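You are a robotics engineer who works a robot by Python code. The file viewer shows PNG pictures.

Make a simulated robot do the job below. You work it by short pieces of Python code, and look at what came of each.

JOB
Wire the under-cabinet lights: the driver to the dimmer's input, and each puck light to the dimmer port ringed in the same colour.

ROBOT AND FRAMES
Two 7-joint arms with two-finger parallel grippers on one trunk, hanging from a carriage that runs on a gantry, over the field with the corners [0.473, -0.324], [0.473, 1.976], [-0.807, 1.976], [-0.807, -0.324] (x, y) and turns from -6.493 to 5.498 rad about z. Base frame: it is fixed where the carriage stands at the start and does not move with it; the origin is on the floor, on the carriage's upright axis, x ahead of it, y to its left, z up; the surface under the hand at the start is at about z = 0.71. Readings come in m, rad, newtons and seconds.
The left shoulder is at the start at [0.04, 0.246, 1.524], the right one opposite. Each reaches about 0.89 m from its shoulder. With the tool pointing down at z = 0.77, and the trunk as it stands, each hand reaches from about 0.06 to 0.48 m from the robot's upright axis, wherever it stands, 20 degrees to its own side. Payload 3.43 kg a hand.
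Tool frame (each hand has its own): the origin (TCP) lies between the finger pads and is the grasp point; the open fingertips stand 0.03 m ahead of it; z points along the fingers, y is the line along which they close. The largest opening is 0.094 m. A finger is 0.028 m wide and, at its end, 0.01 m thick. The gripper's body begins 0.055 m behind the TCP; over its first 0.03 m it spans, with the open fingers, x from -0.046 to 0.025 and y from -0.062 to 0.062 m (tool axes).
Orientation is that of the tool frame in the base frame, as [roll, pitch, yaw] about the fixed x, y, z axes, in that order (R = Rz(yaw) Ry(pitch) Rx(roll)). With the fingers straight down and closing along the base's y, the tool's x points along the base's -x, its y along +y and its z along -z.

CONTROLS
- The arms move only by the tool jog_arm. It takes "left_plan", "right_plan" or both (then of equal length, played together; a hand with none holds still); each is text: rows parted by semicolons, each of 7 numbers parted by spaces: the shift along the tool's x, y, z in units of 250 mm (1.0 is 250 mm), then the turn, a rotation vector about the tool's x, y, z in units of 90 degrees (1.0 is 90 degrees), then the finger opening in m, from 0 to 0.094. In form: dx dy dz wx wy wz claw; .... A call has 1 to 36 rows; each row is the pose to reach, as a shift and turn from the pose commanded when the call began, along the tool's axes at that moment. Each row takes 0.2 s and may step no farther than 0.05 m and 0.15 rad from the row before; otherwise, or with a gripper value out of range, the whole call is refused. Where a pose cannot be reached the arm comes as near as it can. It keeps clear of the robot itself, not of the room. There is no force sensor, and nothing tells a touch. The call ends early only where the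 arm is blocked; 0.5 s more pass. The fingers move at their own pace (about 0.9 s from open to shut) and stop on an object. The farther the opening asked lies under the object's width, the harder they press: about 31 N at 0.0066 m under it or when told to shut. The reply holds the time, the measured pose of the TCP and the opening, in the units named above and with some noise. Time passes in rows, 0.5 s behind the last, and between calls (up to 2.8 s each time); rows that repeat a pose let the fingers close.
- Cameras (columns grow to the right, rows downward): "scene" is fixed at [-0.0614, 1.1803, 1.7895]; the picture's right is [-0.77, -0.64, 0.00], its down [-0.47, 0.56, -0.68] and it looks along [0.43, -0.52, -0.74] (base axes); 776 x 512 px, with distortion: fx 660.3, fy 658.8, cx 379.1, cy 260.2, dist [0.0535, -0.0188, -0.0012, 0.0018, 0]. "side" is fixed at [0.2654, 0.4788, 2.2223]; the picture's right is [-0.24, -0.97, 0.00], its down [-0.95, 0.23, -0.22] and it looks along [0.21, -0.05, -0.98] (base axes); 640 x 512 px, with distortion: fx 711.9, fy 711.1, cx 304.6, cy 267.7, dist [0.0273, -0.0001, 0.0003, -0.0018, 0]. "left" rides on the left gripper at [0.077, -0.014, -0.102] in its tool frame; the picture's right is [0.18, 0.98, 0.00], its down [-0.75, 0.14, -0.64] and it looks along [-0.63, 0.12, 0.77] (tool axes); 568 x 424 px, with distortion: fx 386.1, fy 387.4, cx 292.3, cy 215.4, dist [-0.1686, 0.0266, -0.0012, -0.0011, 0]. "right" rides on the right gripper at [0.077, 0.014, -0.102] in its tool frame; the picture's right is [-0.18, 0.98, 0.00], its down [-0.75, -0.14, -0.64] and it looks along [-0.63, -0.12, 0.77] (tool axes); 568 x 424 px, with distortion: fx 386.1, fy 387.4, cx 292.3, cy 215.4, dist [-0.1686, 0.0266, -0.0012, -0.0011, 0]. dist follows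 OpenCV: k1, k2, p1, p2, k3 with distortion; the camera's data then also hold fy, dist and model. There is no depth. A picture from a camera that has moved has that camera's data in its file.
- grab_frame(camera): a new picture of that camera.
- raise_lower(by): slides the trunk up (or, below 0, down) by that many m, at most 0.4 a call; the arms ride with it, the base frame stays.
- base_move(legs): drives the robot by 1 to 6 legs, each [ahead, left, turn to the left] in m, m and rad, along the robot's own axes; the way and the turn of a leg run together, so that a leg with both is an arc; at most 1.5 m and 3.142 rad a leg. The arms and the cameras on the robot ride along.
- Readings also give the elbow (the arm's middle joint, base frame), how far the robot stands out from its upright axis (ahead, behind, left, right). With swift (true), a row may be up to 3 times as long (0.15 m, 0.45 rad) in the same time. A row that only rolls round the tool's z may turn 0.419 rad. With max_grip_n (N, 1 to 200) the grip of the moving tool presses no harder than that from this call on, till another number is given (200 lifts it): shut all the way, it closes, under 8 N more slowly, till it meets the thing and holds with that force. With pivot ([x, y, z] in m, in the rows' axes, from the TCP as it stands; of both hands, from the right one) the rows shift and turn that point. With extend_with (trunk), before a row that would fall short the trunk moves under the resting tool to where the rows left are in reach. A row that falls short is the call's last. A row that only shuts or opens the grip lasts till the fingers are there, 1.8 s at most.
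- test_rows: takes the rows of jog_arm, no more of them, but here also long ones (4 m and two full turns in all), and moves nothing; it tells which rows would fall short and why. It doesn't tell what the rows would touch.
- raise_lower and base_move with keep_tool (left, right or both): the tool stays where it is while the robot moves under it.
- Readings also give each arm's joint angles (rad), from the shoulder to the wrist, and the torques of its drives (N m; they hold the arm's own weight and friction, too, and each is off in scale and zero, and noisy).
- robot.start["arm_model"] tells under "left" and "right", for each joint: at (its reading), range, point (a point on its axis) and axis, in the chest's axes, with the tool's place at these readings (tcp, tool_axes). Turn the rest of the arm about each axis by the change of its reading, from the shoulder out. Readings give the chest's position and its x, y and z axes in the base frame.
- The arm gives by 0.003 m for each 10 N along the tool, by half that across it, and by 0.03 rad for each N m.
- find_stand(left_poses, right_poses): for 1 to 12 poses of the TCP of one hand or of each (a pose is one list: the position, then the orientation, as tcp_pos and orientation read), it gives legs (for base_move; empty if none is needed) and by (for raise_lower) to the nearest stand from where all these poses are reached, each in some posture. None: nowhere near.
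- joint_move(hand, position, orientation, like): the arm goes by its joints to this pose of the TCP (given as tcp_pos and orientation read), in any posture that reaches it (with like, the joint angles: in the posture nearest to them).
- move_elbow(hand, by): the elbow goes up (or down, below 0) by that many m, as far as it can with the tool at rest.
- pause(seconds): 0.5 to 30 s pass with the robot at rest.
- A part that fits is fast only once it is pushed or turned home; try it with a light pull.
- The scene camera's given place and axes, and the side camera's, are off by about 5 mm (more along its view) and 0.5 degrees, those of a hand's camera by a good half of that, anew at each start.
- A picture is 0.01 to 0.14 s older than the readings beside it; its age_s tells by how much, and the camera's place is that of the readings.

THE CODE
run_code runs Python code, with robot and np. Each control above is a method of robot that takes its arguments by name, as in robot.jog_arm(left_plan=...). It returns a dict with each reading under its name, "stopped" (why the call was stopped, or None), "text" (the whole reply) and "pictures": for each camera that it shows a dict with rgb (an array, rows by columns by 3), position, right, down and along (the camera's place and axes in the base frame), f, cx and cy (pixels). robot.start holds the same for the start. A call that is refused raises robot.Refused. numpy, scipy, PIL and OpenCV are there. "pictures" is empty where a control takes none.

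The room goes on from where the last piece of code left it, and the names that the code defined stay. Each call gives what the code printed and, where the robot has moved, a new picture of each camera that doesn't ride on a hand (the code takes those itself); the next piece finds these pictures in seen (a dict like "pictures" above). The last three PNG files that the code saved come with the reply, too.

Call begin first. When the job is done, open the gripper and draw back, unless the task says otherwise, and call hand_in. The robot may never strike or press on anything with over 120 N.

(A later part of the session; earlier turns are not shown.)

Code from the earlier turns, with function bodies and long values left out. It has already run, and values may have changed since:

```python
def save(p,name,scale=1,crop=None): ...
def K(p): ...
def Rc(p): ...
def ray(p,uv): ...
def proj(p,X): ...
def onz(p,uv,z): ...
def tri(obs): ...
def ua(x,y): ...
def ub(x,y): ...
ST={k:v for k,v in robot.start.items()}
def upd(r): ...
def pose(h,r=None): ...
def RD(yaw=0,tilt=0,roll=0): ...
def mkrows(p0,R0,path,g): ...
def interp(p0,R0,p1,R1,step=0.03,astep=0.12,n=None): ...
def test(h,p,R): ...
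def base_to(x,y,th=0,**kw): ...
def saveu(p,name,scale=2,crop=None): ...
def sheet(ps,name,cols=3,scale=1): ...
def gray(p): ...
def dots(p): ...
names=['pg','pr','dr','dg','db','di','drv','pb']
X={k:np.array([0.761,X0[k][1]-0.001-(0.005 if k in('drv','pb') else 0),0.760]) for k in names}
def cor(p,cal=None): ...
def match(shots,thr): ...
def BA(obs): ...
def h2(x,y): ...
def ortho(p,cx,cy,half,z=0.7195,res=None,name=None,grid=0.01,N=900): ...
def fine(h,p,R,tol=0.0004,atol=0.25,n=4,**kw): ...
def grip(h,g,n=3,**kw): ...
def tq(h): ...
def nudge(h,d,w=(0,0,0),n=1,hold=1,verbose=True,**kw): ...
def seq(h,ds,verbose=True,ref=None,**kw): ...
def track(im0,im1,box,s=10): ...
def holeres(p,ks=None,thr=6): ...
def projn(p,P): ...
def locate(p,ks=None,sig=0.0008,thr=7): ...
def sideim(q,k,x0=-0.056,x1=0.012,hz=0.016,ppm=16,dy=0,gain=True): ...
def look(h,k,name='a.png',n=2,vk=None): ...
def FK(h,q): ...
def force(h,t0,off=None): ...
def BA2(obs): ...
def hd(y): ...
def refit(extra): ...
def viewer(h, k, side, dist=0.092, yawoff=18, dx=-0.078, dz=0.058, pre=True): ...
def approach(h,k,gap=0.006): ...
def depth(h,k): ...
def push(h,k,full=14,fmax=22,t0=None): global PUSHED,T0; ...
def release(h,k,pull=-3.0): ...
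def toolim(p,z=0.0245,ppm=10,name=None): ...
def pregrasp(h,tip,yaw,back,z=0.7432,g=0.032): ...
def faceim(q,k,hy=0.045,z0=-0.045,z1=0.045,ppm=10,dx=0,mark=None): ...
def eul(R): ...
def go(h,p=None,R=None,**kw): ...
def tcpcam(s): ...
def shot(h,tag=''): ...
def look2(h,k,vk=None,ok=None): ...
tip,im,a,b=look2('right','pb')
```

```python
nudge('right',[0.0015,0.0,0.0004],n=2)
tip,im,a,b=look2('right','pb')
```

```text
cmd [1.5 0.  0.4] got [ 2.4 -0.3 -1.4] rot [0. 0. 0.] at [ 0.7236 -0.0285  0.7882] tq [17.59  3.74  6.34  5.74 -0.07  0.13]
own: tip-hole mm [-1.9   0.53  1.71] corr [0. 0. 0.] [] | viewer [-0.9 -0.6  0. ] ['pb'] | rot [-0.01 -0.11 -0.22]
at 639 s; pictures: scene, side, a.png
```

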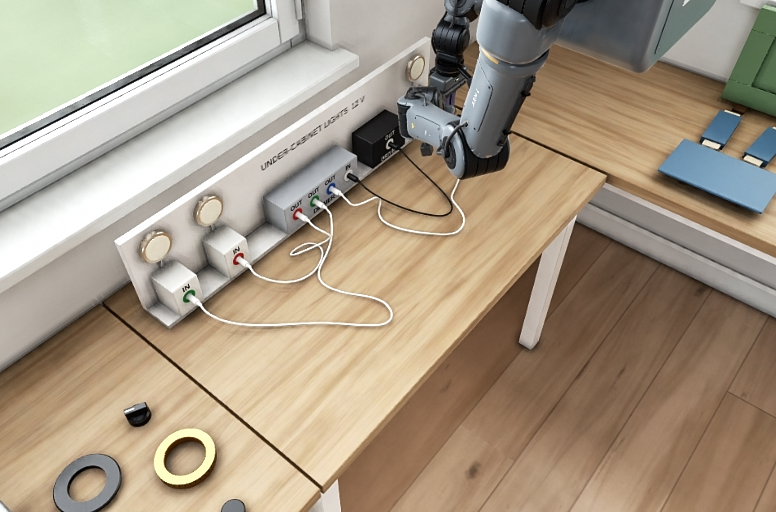

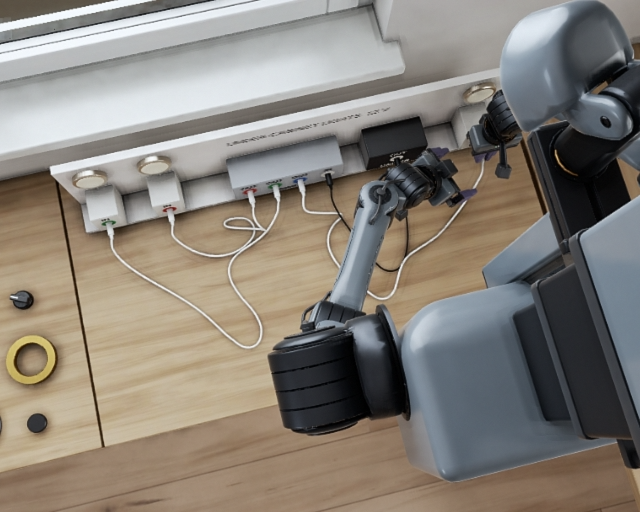

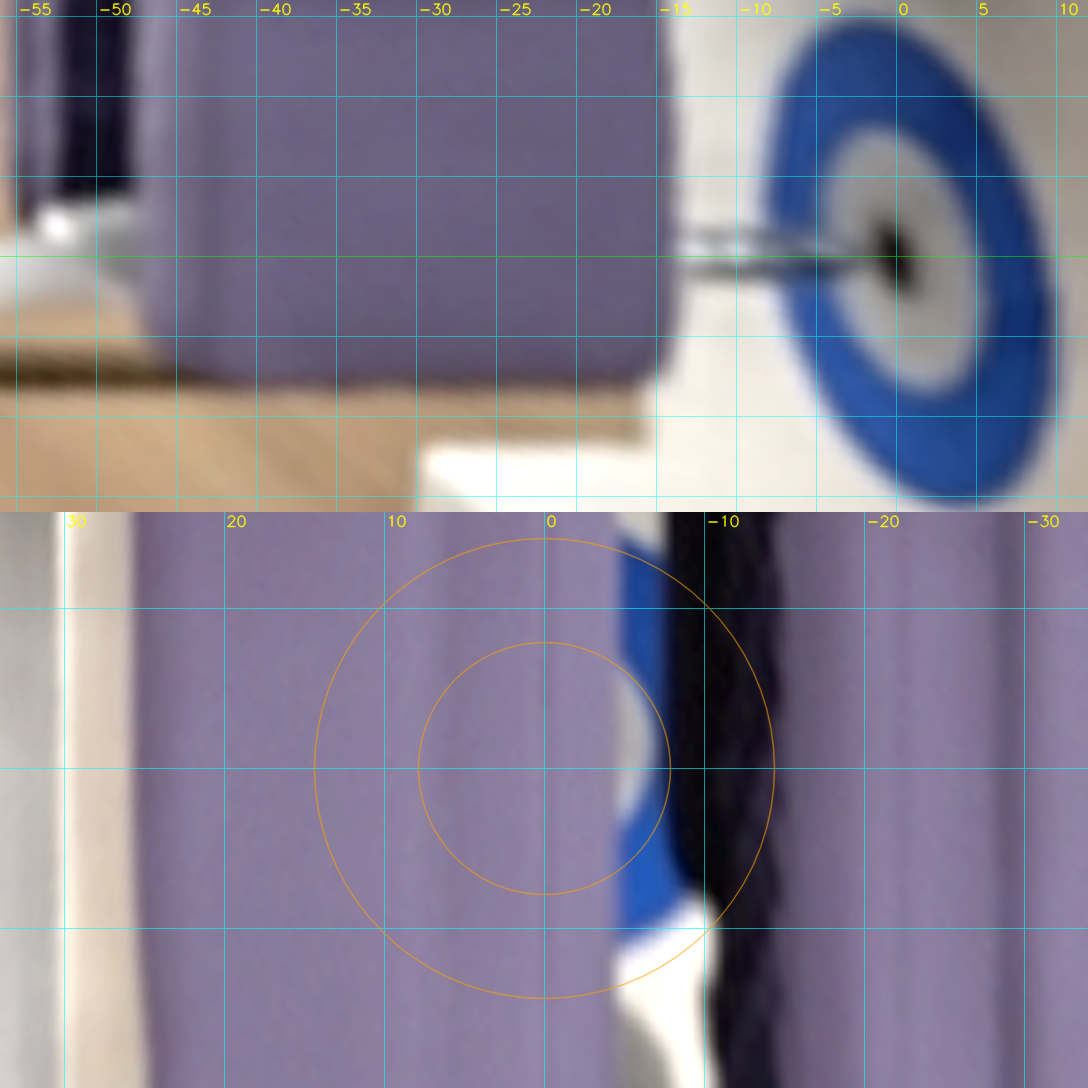

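```python
nudge('right',[0.0,0.0003,0.0],n=1)
ok=push('right','pb'); print(ok)
if ok:
    release('right','pb')
tip,im,a,b=look2('right','pb'); saveu(b,'b.png',2)
```

```text
cmd [0.  0.3 0. ] got [ 0.  -0.1  0. ] rot [0. 0. 0.] at [ 0.7236 -0.0286  0.7882] tq [17.18  3.41  6.24  5.68 -0.08  0.15]
2 depth [0.2 0.2 1.4] F [-0.2  0.1  0.4]
4 depth [ 2.2  1.3 -0.1] F [-0.1  0.3  0.2]
6 depth [2.5 0.1 1.7] F [ 2.4  1.2 -2.3]
8 depth [4.2 0.4 1.2] F [ 3.4  1.4 -1.9]
10 depth [ 5.7 -0.4  1. ] F [ 3.4  2.3 -1.6]
12 depth [8.  0.4 1.2] F [ 4.   1.6 -1. ]
14 depth [8.8 0.4 1.1] F [ 6.5  1.4 -3.6]
16 depth [ 8.8 -0.1  1.9] F [ 8.8  1.4 -4.8]
18 depth [ 8.9 -0.1  1.4] F [10.8  1.1 -6. ]
20 depth [14.5  0.6  1.2] F [10.2  2.  -9. ]
22 depth [14.6  0.5  1.3] F [10.7  1.7 -6.5]
24 depth [14.7  0.6  1. ] F [15.1  1.4 -8.5]
True
ease [14.7  0.5  1. ] [12.4  1.1 -7.4]
ease [14.7  0.6  1.1] [ 8.4  1.8 -5. ]
ease [14.7  0.6  1.1] [ 4.3  1.4 -2.5]
ease [14.6  0.6  1. ] [ 2.2  1.3 -1.1]
ease [14.6  0.5  1.1] [-4.7  1.9  6. ]
re-press [ 4.8432  1.1146 -0.618 ] [14.6312  0.4481  1.1166]
[ 2.2439  1.5624 -1.0895]
right opening 0.0335 [ 0.7419 -0.0275  0.7889]
held in pull: True
own: tip-hole mm [ 5.89  0.47 50.6 ] corr [0. 0. 0.] [] | viewer [0. 0. 0.] [] | rot [-0.1  -0.14 -0.2 ]
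at 658 s; pictures: scene, side, a.png, b.png
```

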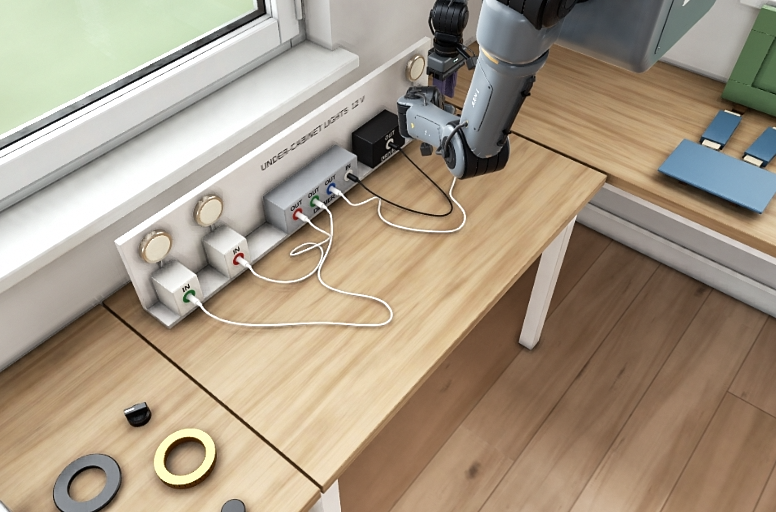

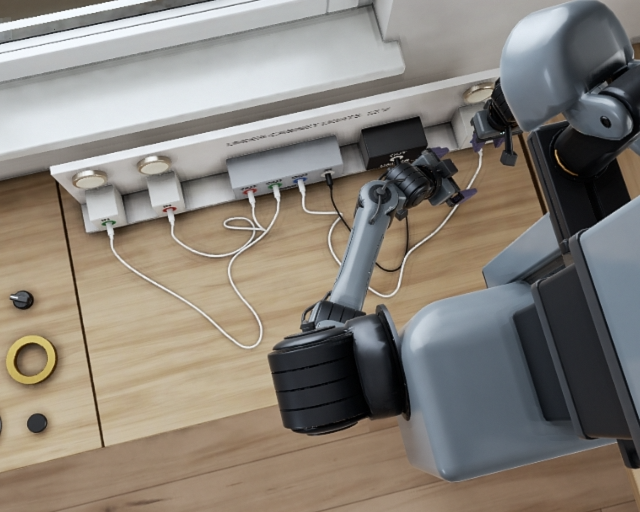

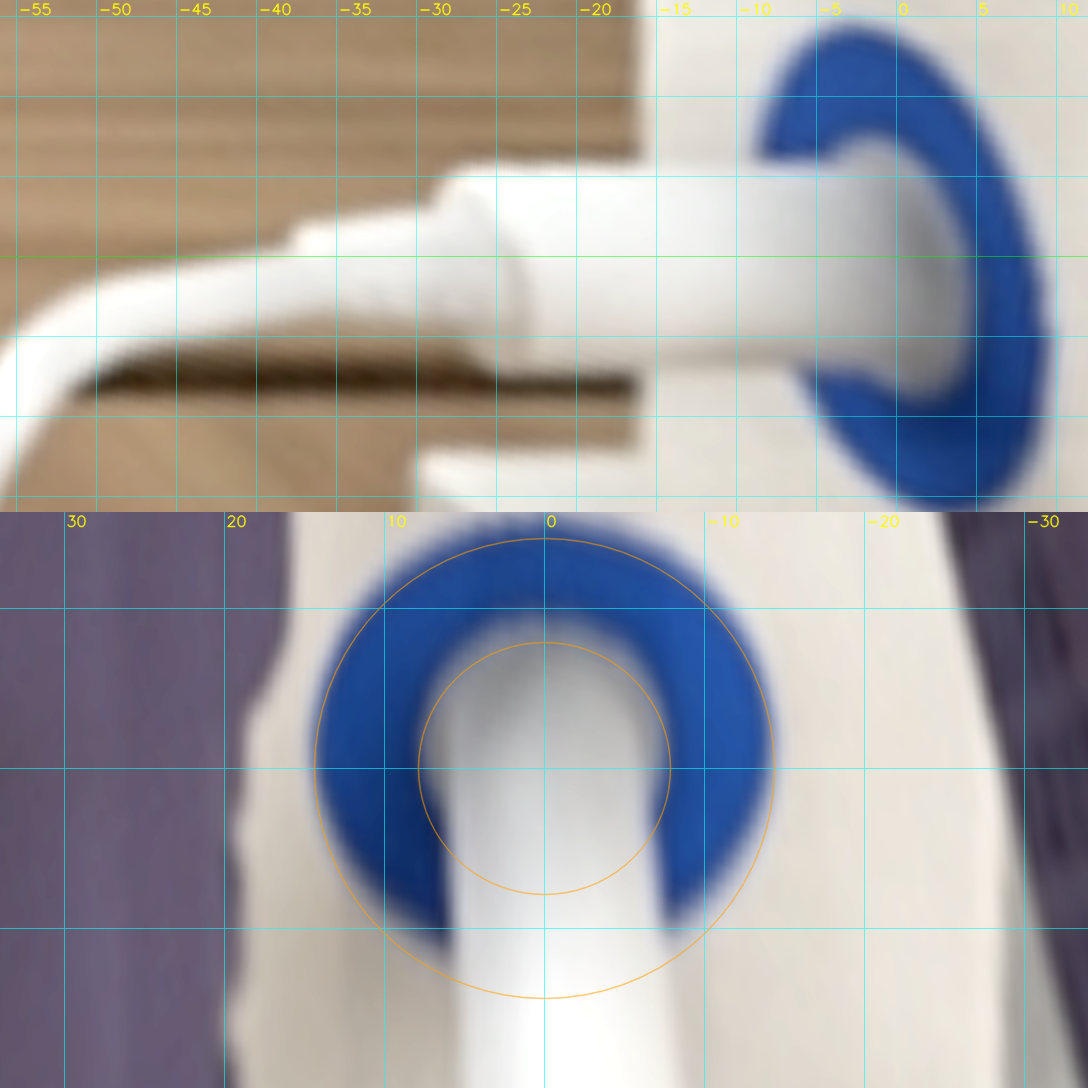

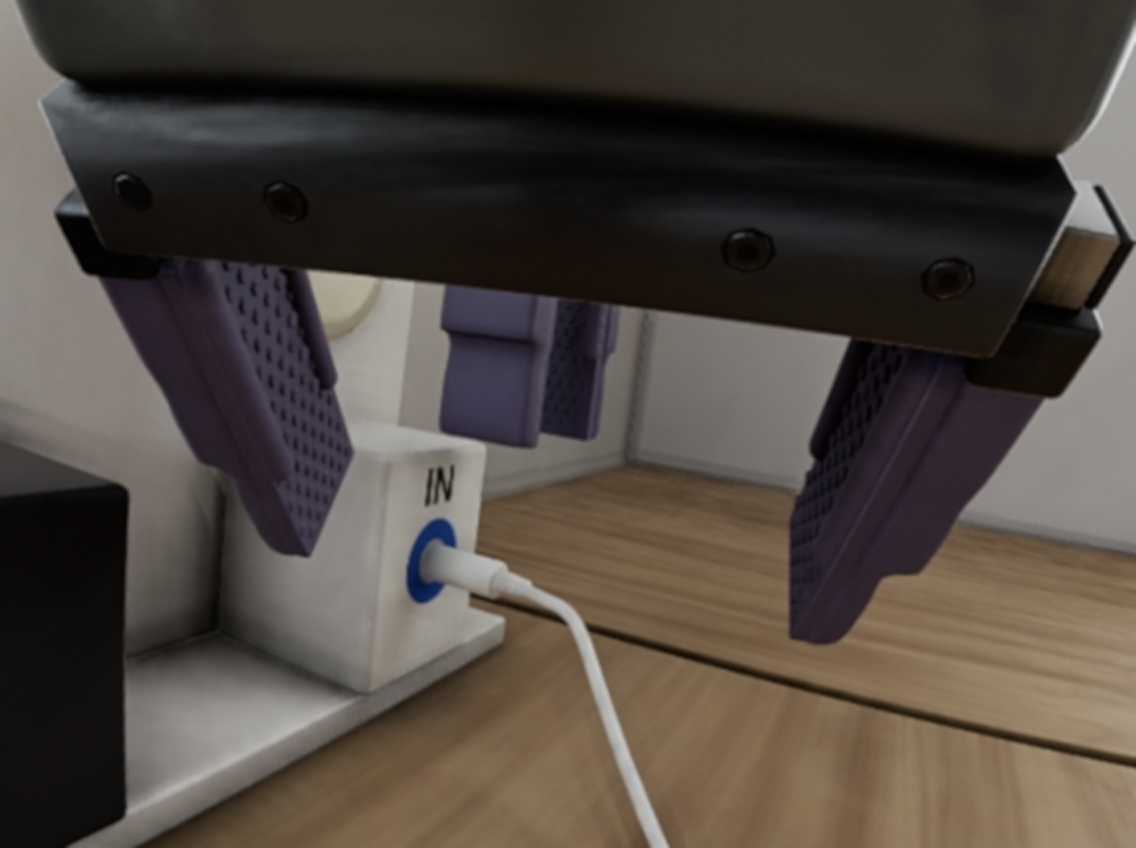

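```python
go('left',[0.62,0.20,0.91],RD(-72,45))
go('left',[0.62,0.40,0.93],RD(-10,10))
ims={}
def insp(h,k):
    go(h,[0.715,X[k][1],0.865],RD(0,0),g=0.094,verbose=False); s=shot(h)
    ims[k]=ortho(cor(s),0.742,X[k][1],(0.034,0.028),z=X[k][2],N=480)
go('right',[0.70,-0.029,0.865],RD(0)); grip('right',0.094)
insp('right','pb'); insp('right','drv')
go('right',[0.60,-0.03,0.93],RD(0,10))
for k in('di','db','dg','dr'): insp('left',k)
go('left',[0.66,0.48,0.92],RD(0,5))
base_to(0.27,0.48)
for k in('pr','pg'): insp('left',k)
go('left',[0.60,0.76,0.95],RD(0,10))
sheet([ims[k] for k in names],'a.png',4)
```

```text
left at [0.62   0.1988 0.9096] err mm [ 0.  -1.2 -0.4] deg 0.17 open 0.0937 q [-0.133, 0.157, -0.314, 1.759, -0.99, -0.703, 0.098]
left at [0.6208 0.4018 0.9321] err mm [0.8 1.8 2.1] deg 0.52 open 0.0937 q [-0.201, -0.194, 0.225, 1.998, -1.187, -1.648, 0.728]
right at [ 0.7009 -0.0276  0.8644] err mm [ 0.9  1.4 -0.6] deg 0.33 open 0.0335 q [0.593, 0.602, -0.951, 1.405, -1.34, -0.728, 2.037]
right opening 0.094 [ 0.701  -0.0277  0.8644]
right at [ 0.6    -0.0293  0.9294] err mm [ 0.   0.7 -0.6] deg 0.32 open 0.094 q [0.719, 0.944, -1.346, 2.056, -1.19, -0.778, 2.45]
left at [0.6592 0.4798 0.9188] err mm [-0.8 -0.2 -1.2] deg 0.26 open 0.0937 q [-0.002, -0.213, 0.476, 1.819, -1.148, -1.735, 0.646]
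base [0.2614, 0.4854, 0.001] [0.6597 0.7621 0.9194] [0.6036 0.2538 0.9292]
left at [0.6    0.7617 0.9511] err mm [0.  1.7 1.1] deg 0.38 open 0.0937 q [-0.361, -0.124, 0.195, 2.171, -0.216, -1.623, -0.019]
at 685 s; pictures: scene, side, a.png
```

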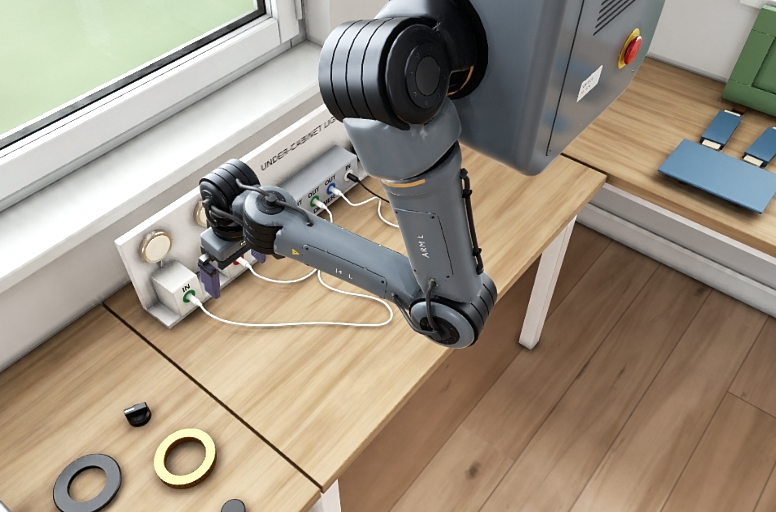

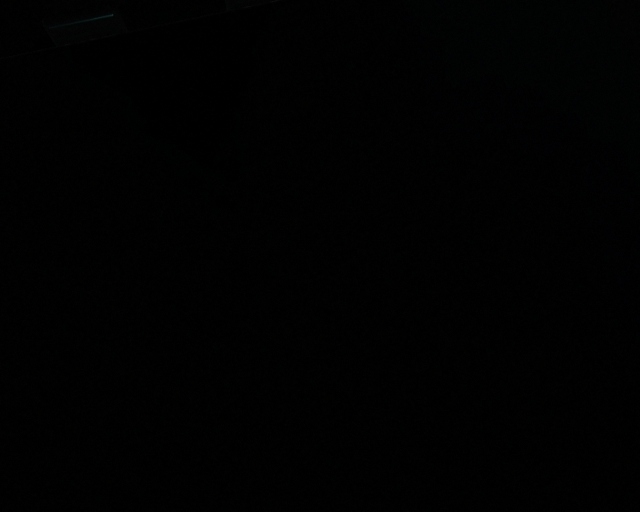

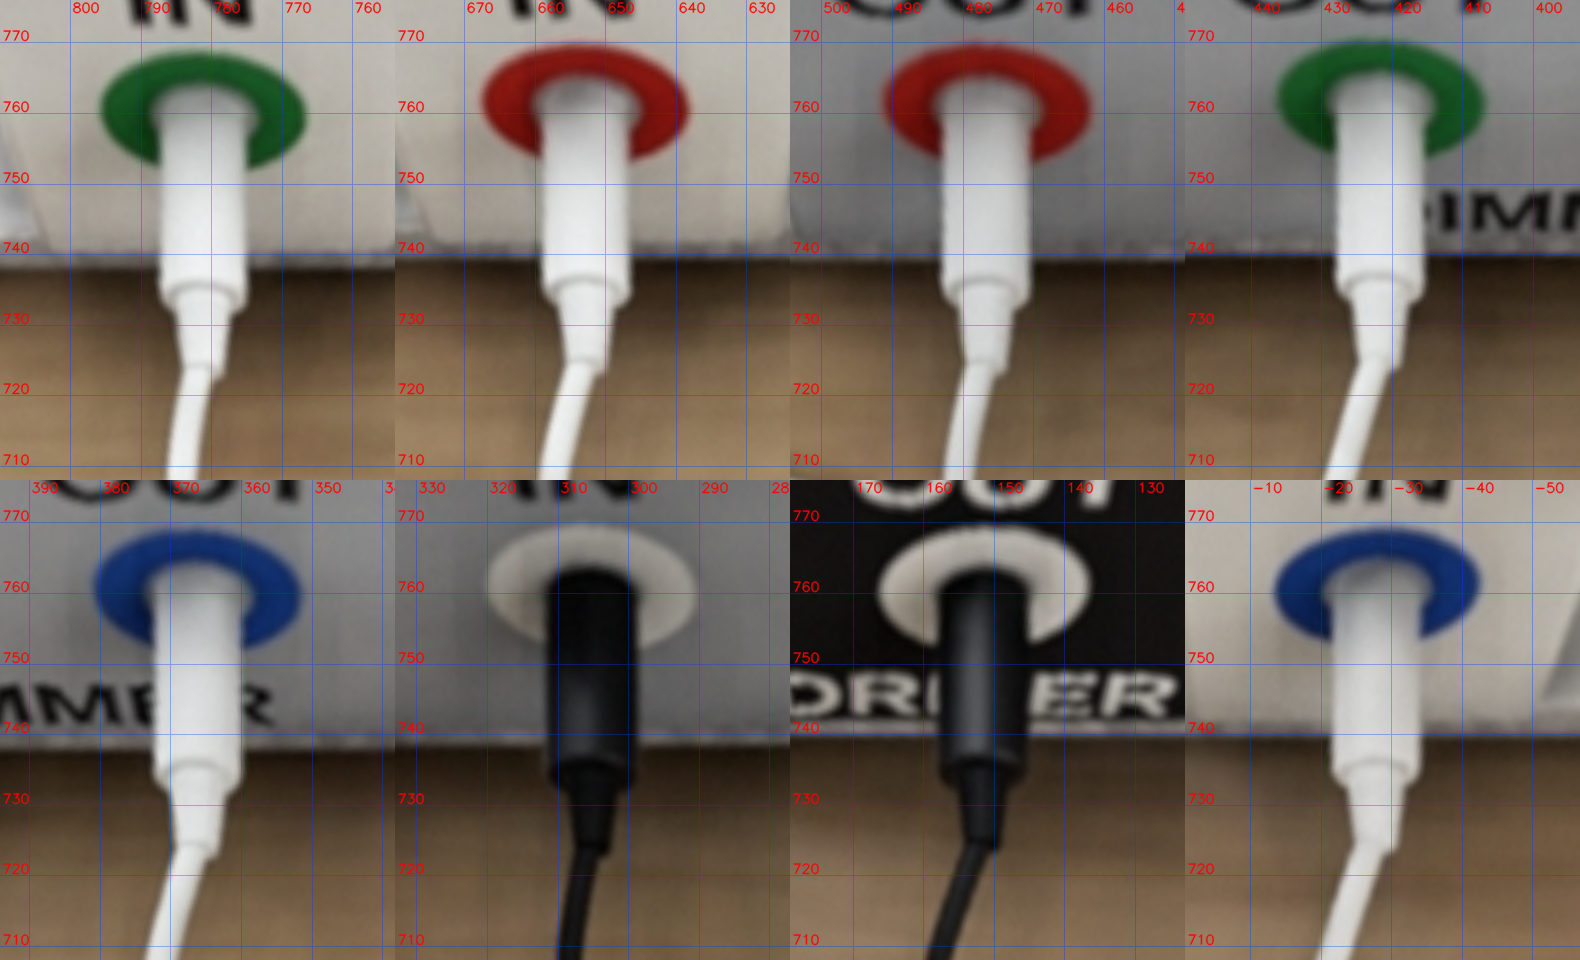

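```python
base_to(-0.1,0.25)
upd(robot.raise_lower(by=0.1)); upd(robot.pause(seconds=3))
print(ST['left_opening'],ST['right_opening'],pose('left')[0],pose('right')[0])
sd=shot('side'); save(sd,'a.png',3,(40,50,540,400))
```

```text
base [-0.1001, 0.2469, -0.003] [0.2386 0.523  0.9512] [0.2411 0.014  0.9294]
0.0937 0.094 [0.2392 0.5213 1.0512] [0.2395 0.014  1.0303]
at 692 s; pictures: scene, side, a.png
```

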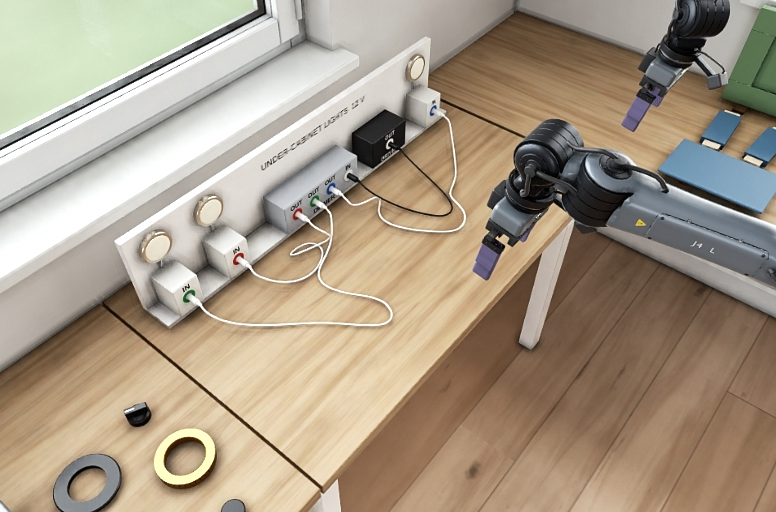

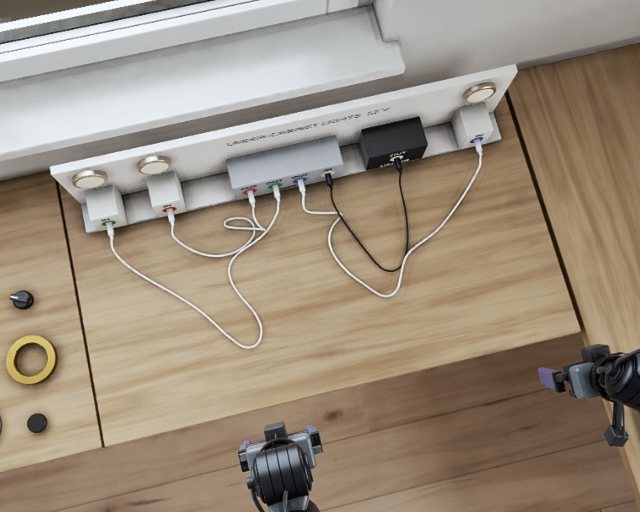

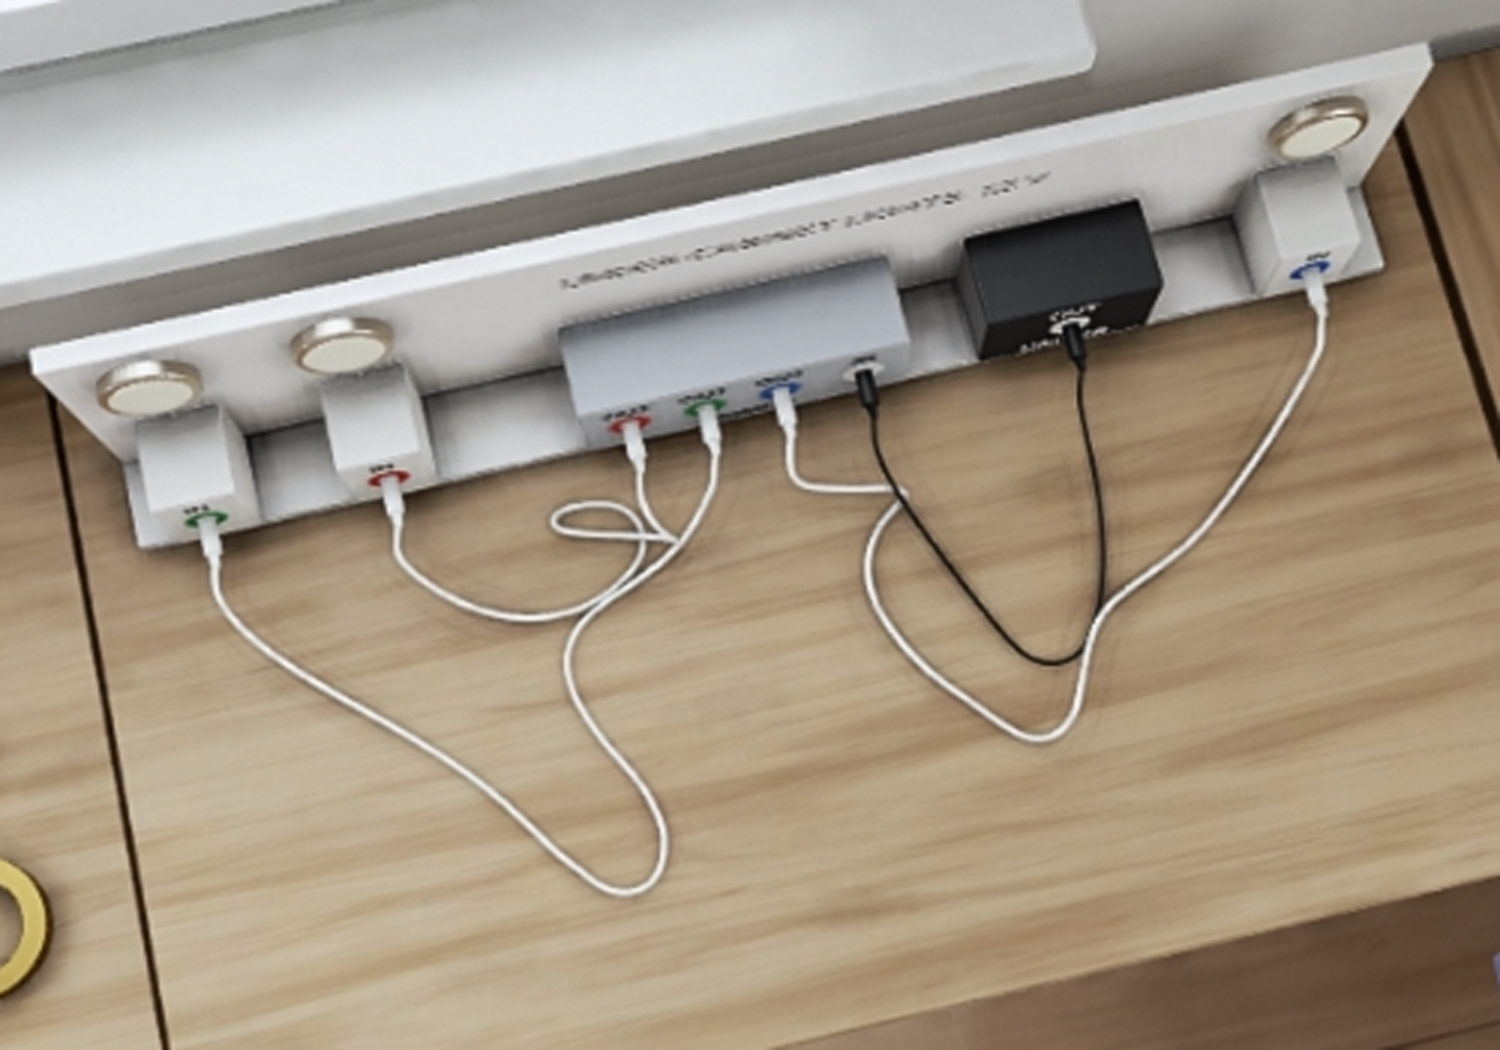

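Request:
hand_in()

```text
Handed in.
```

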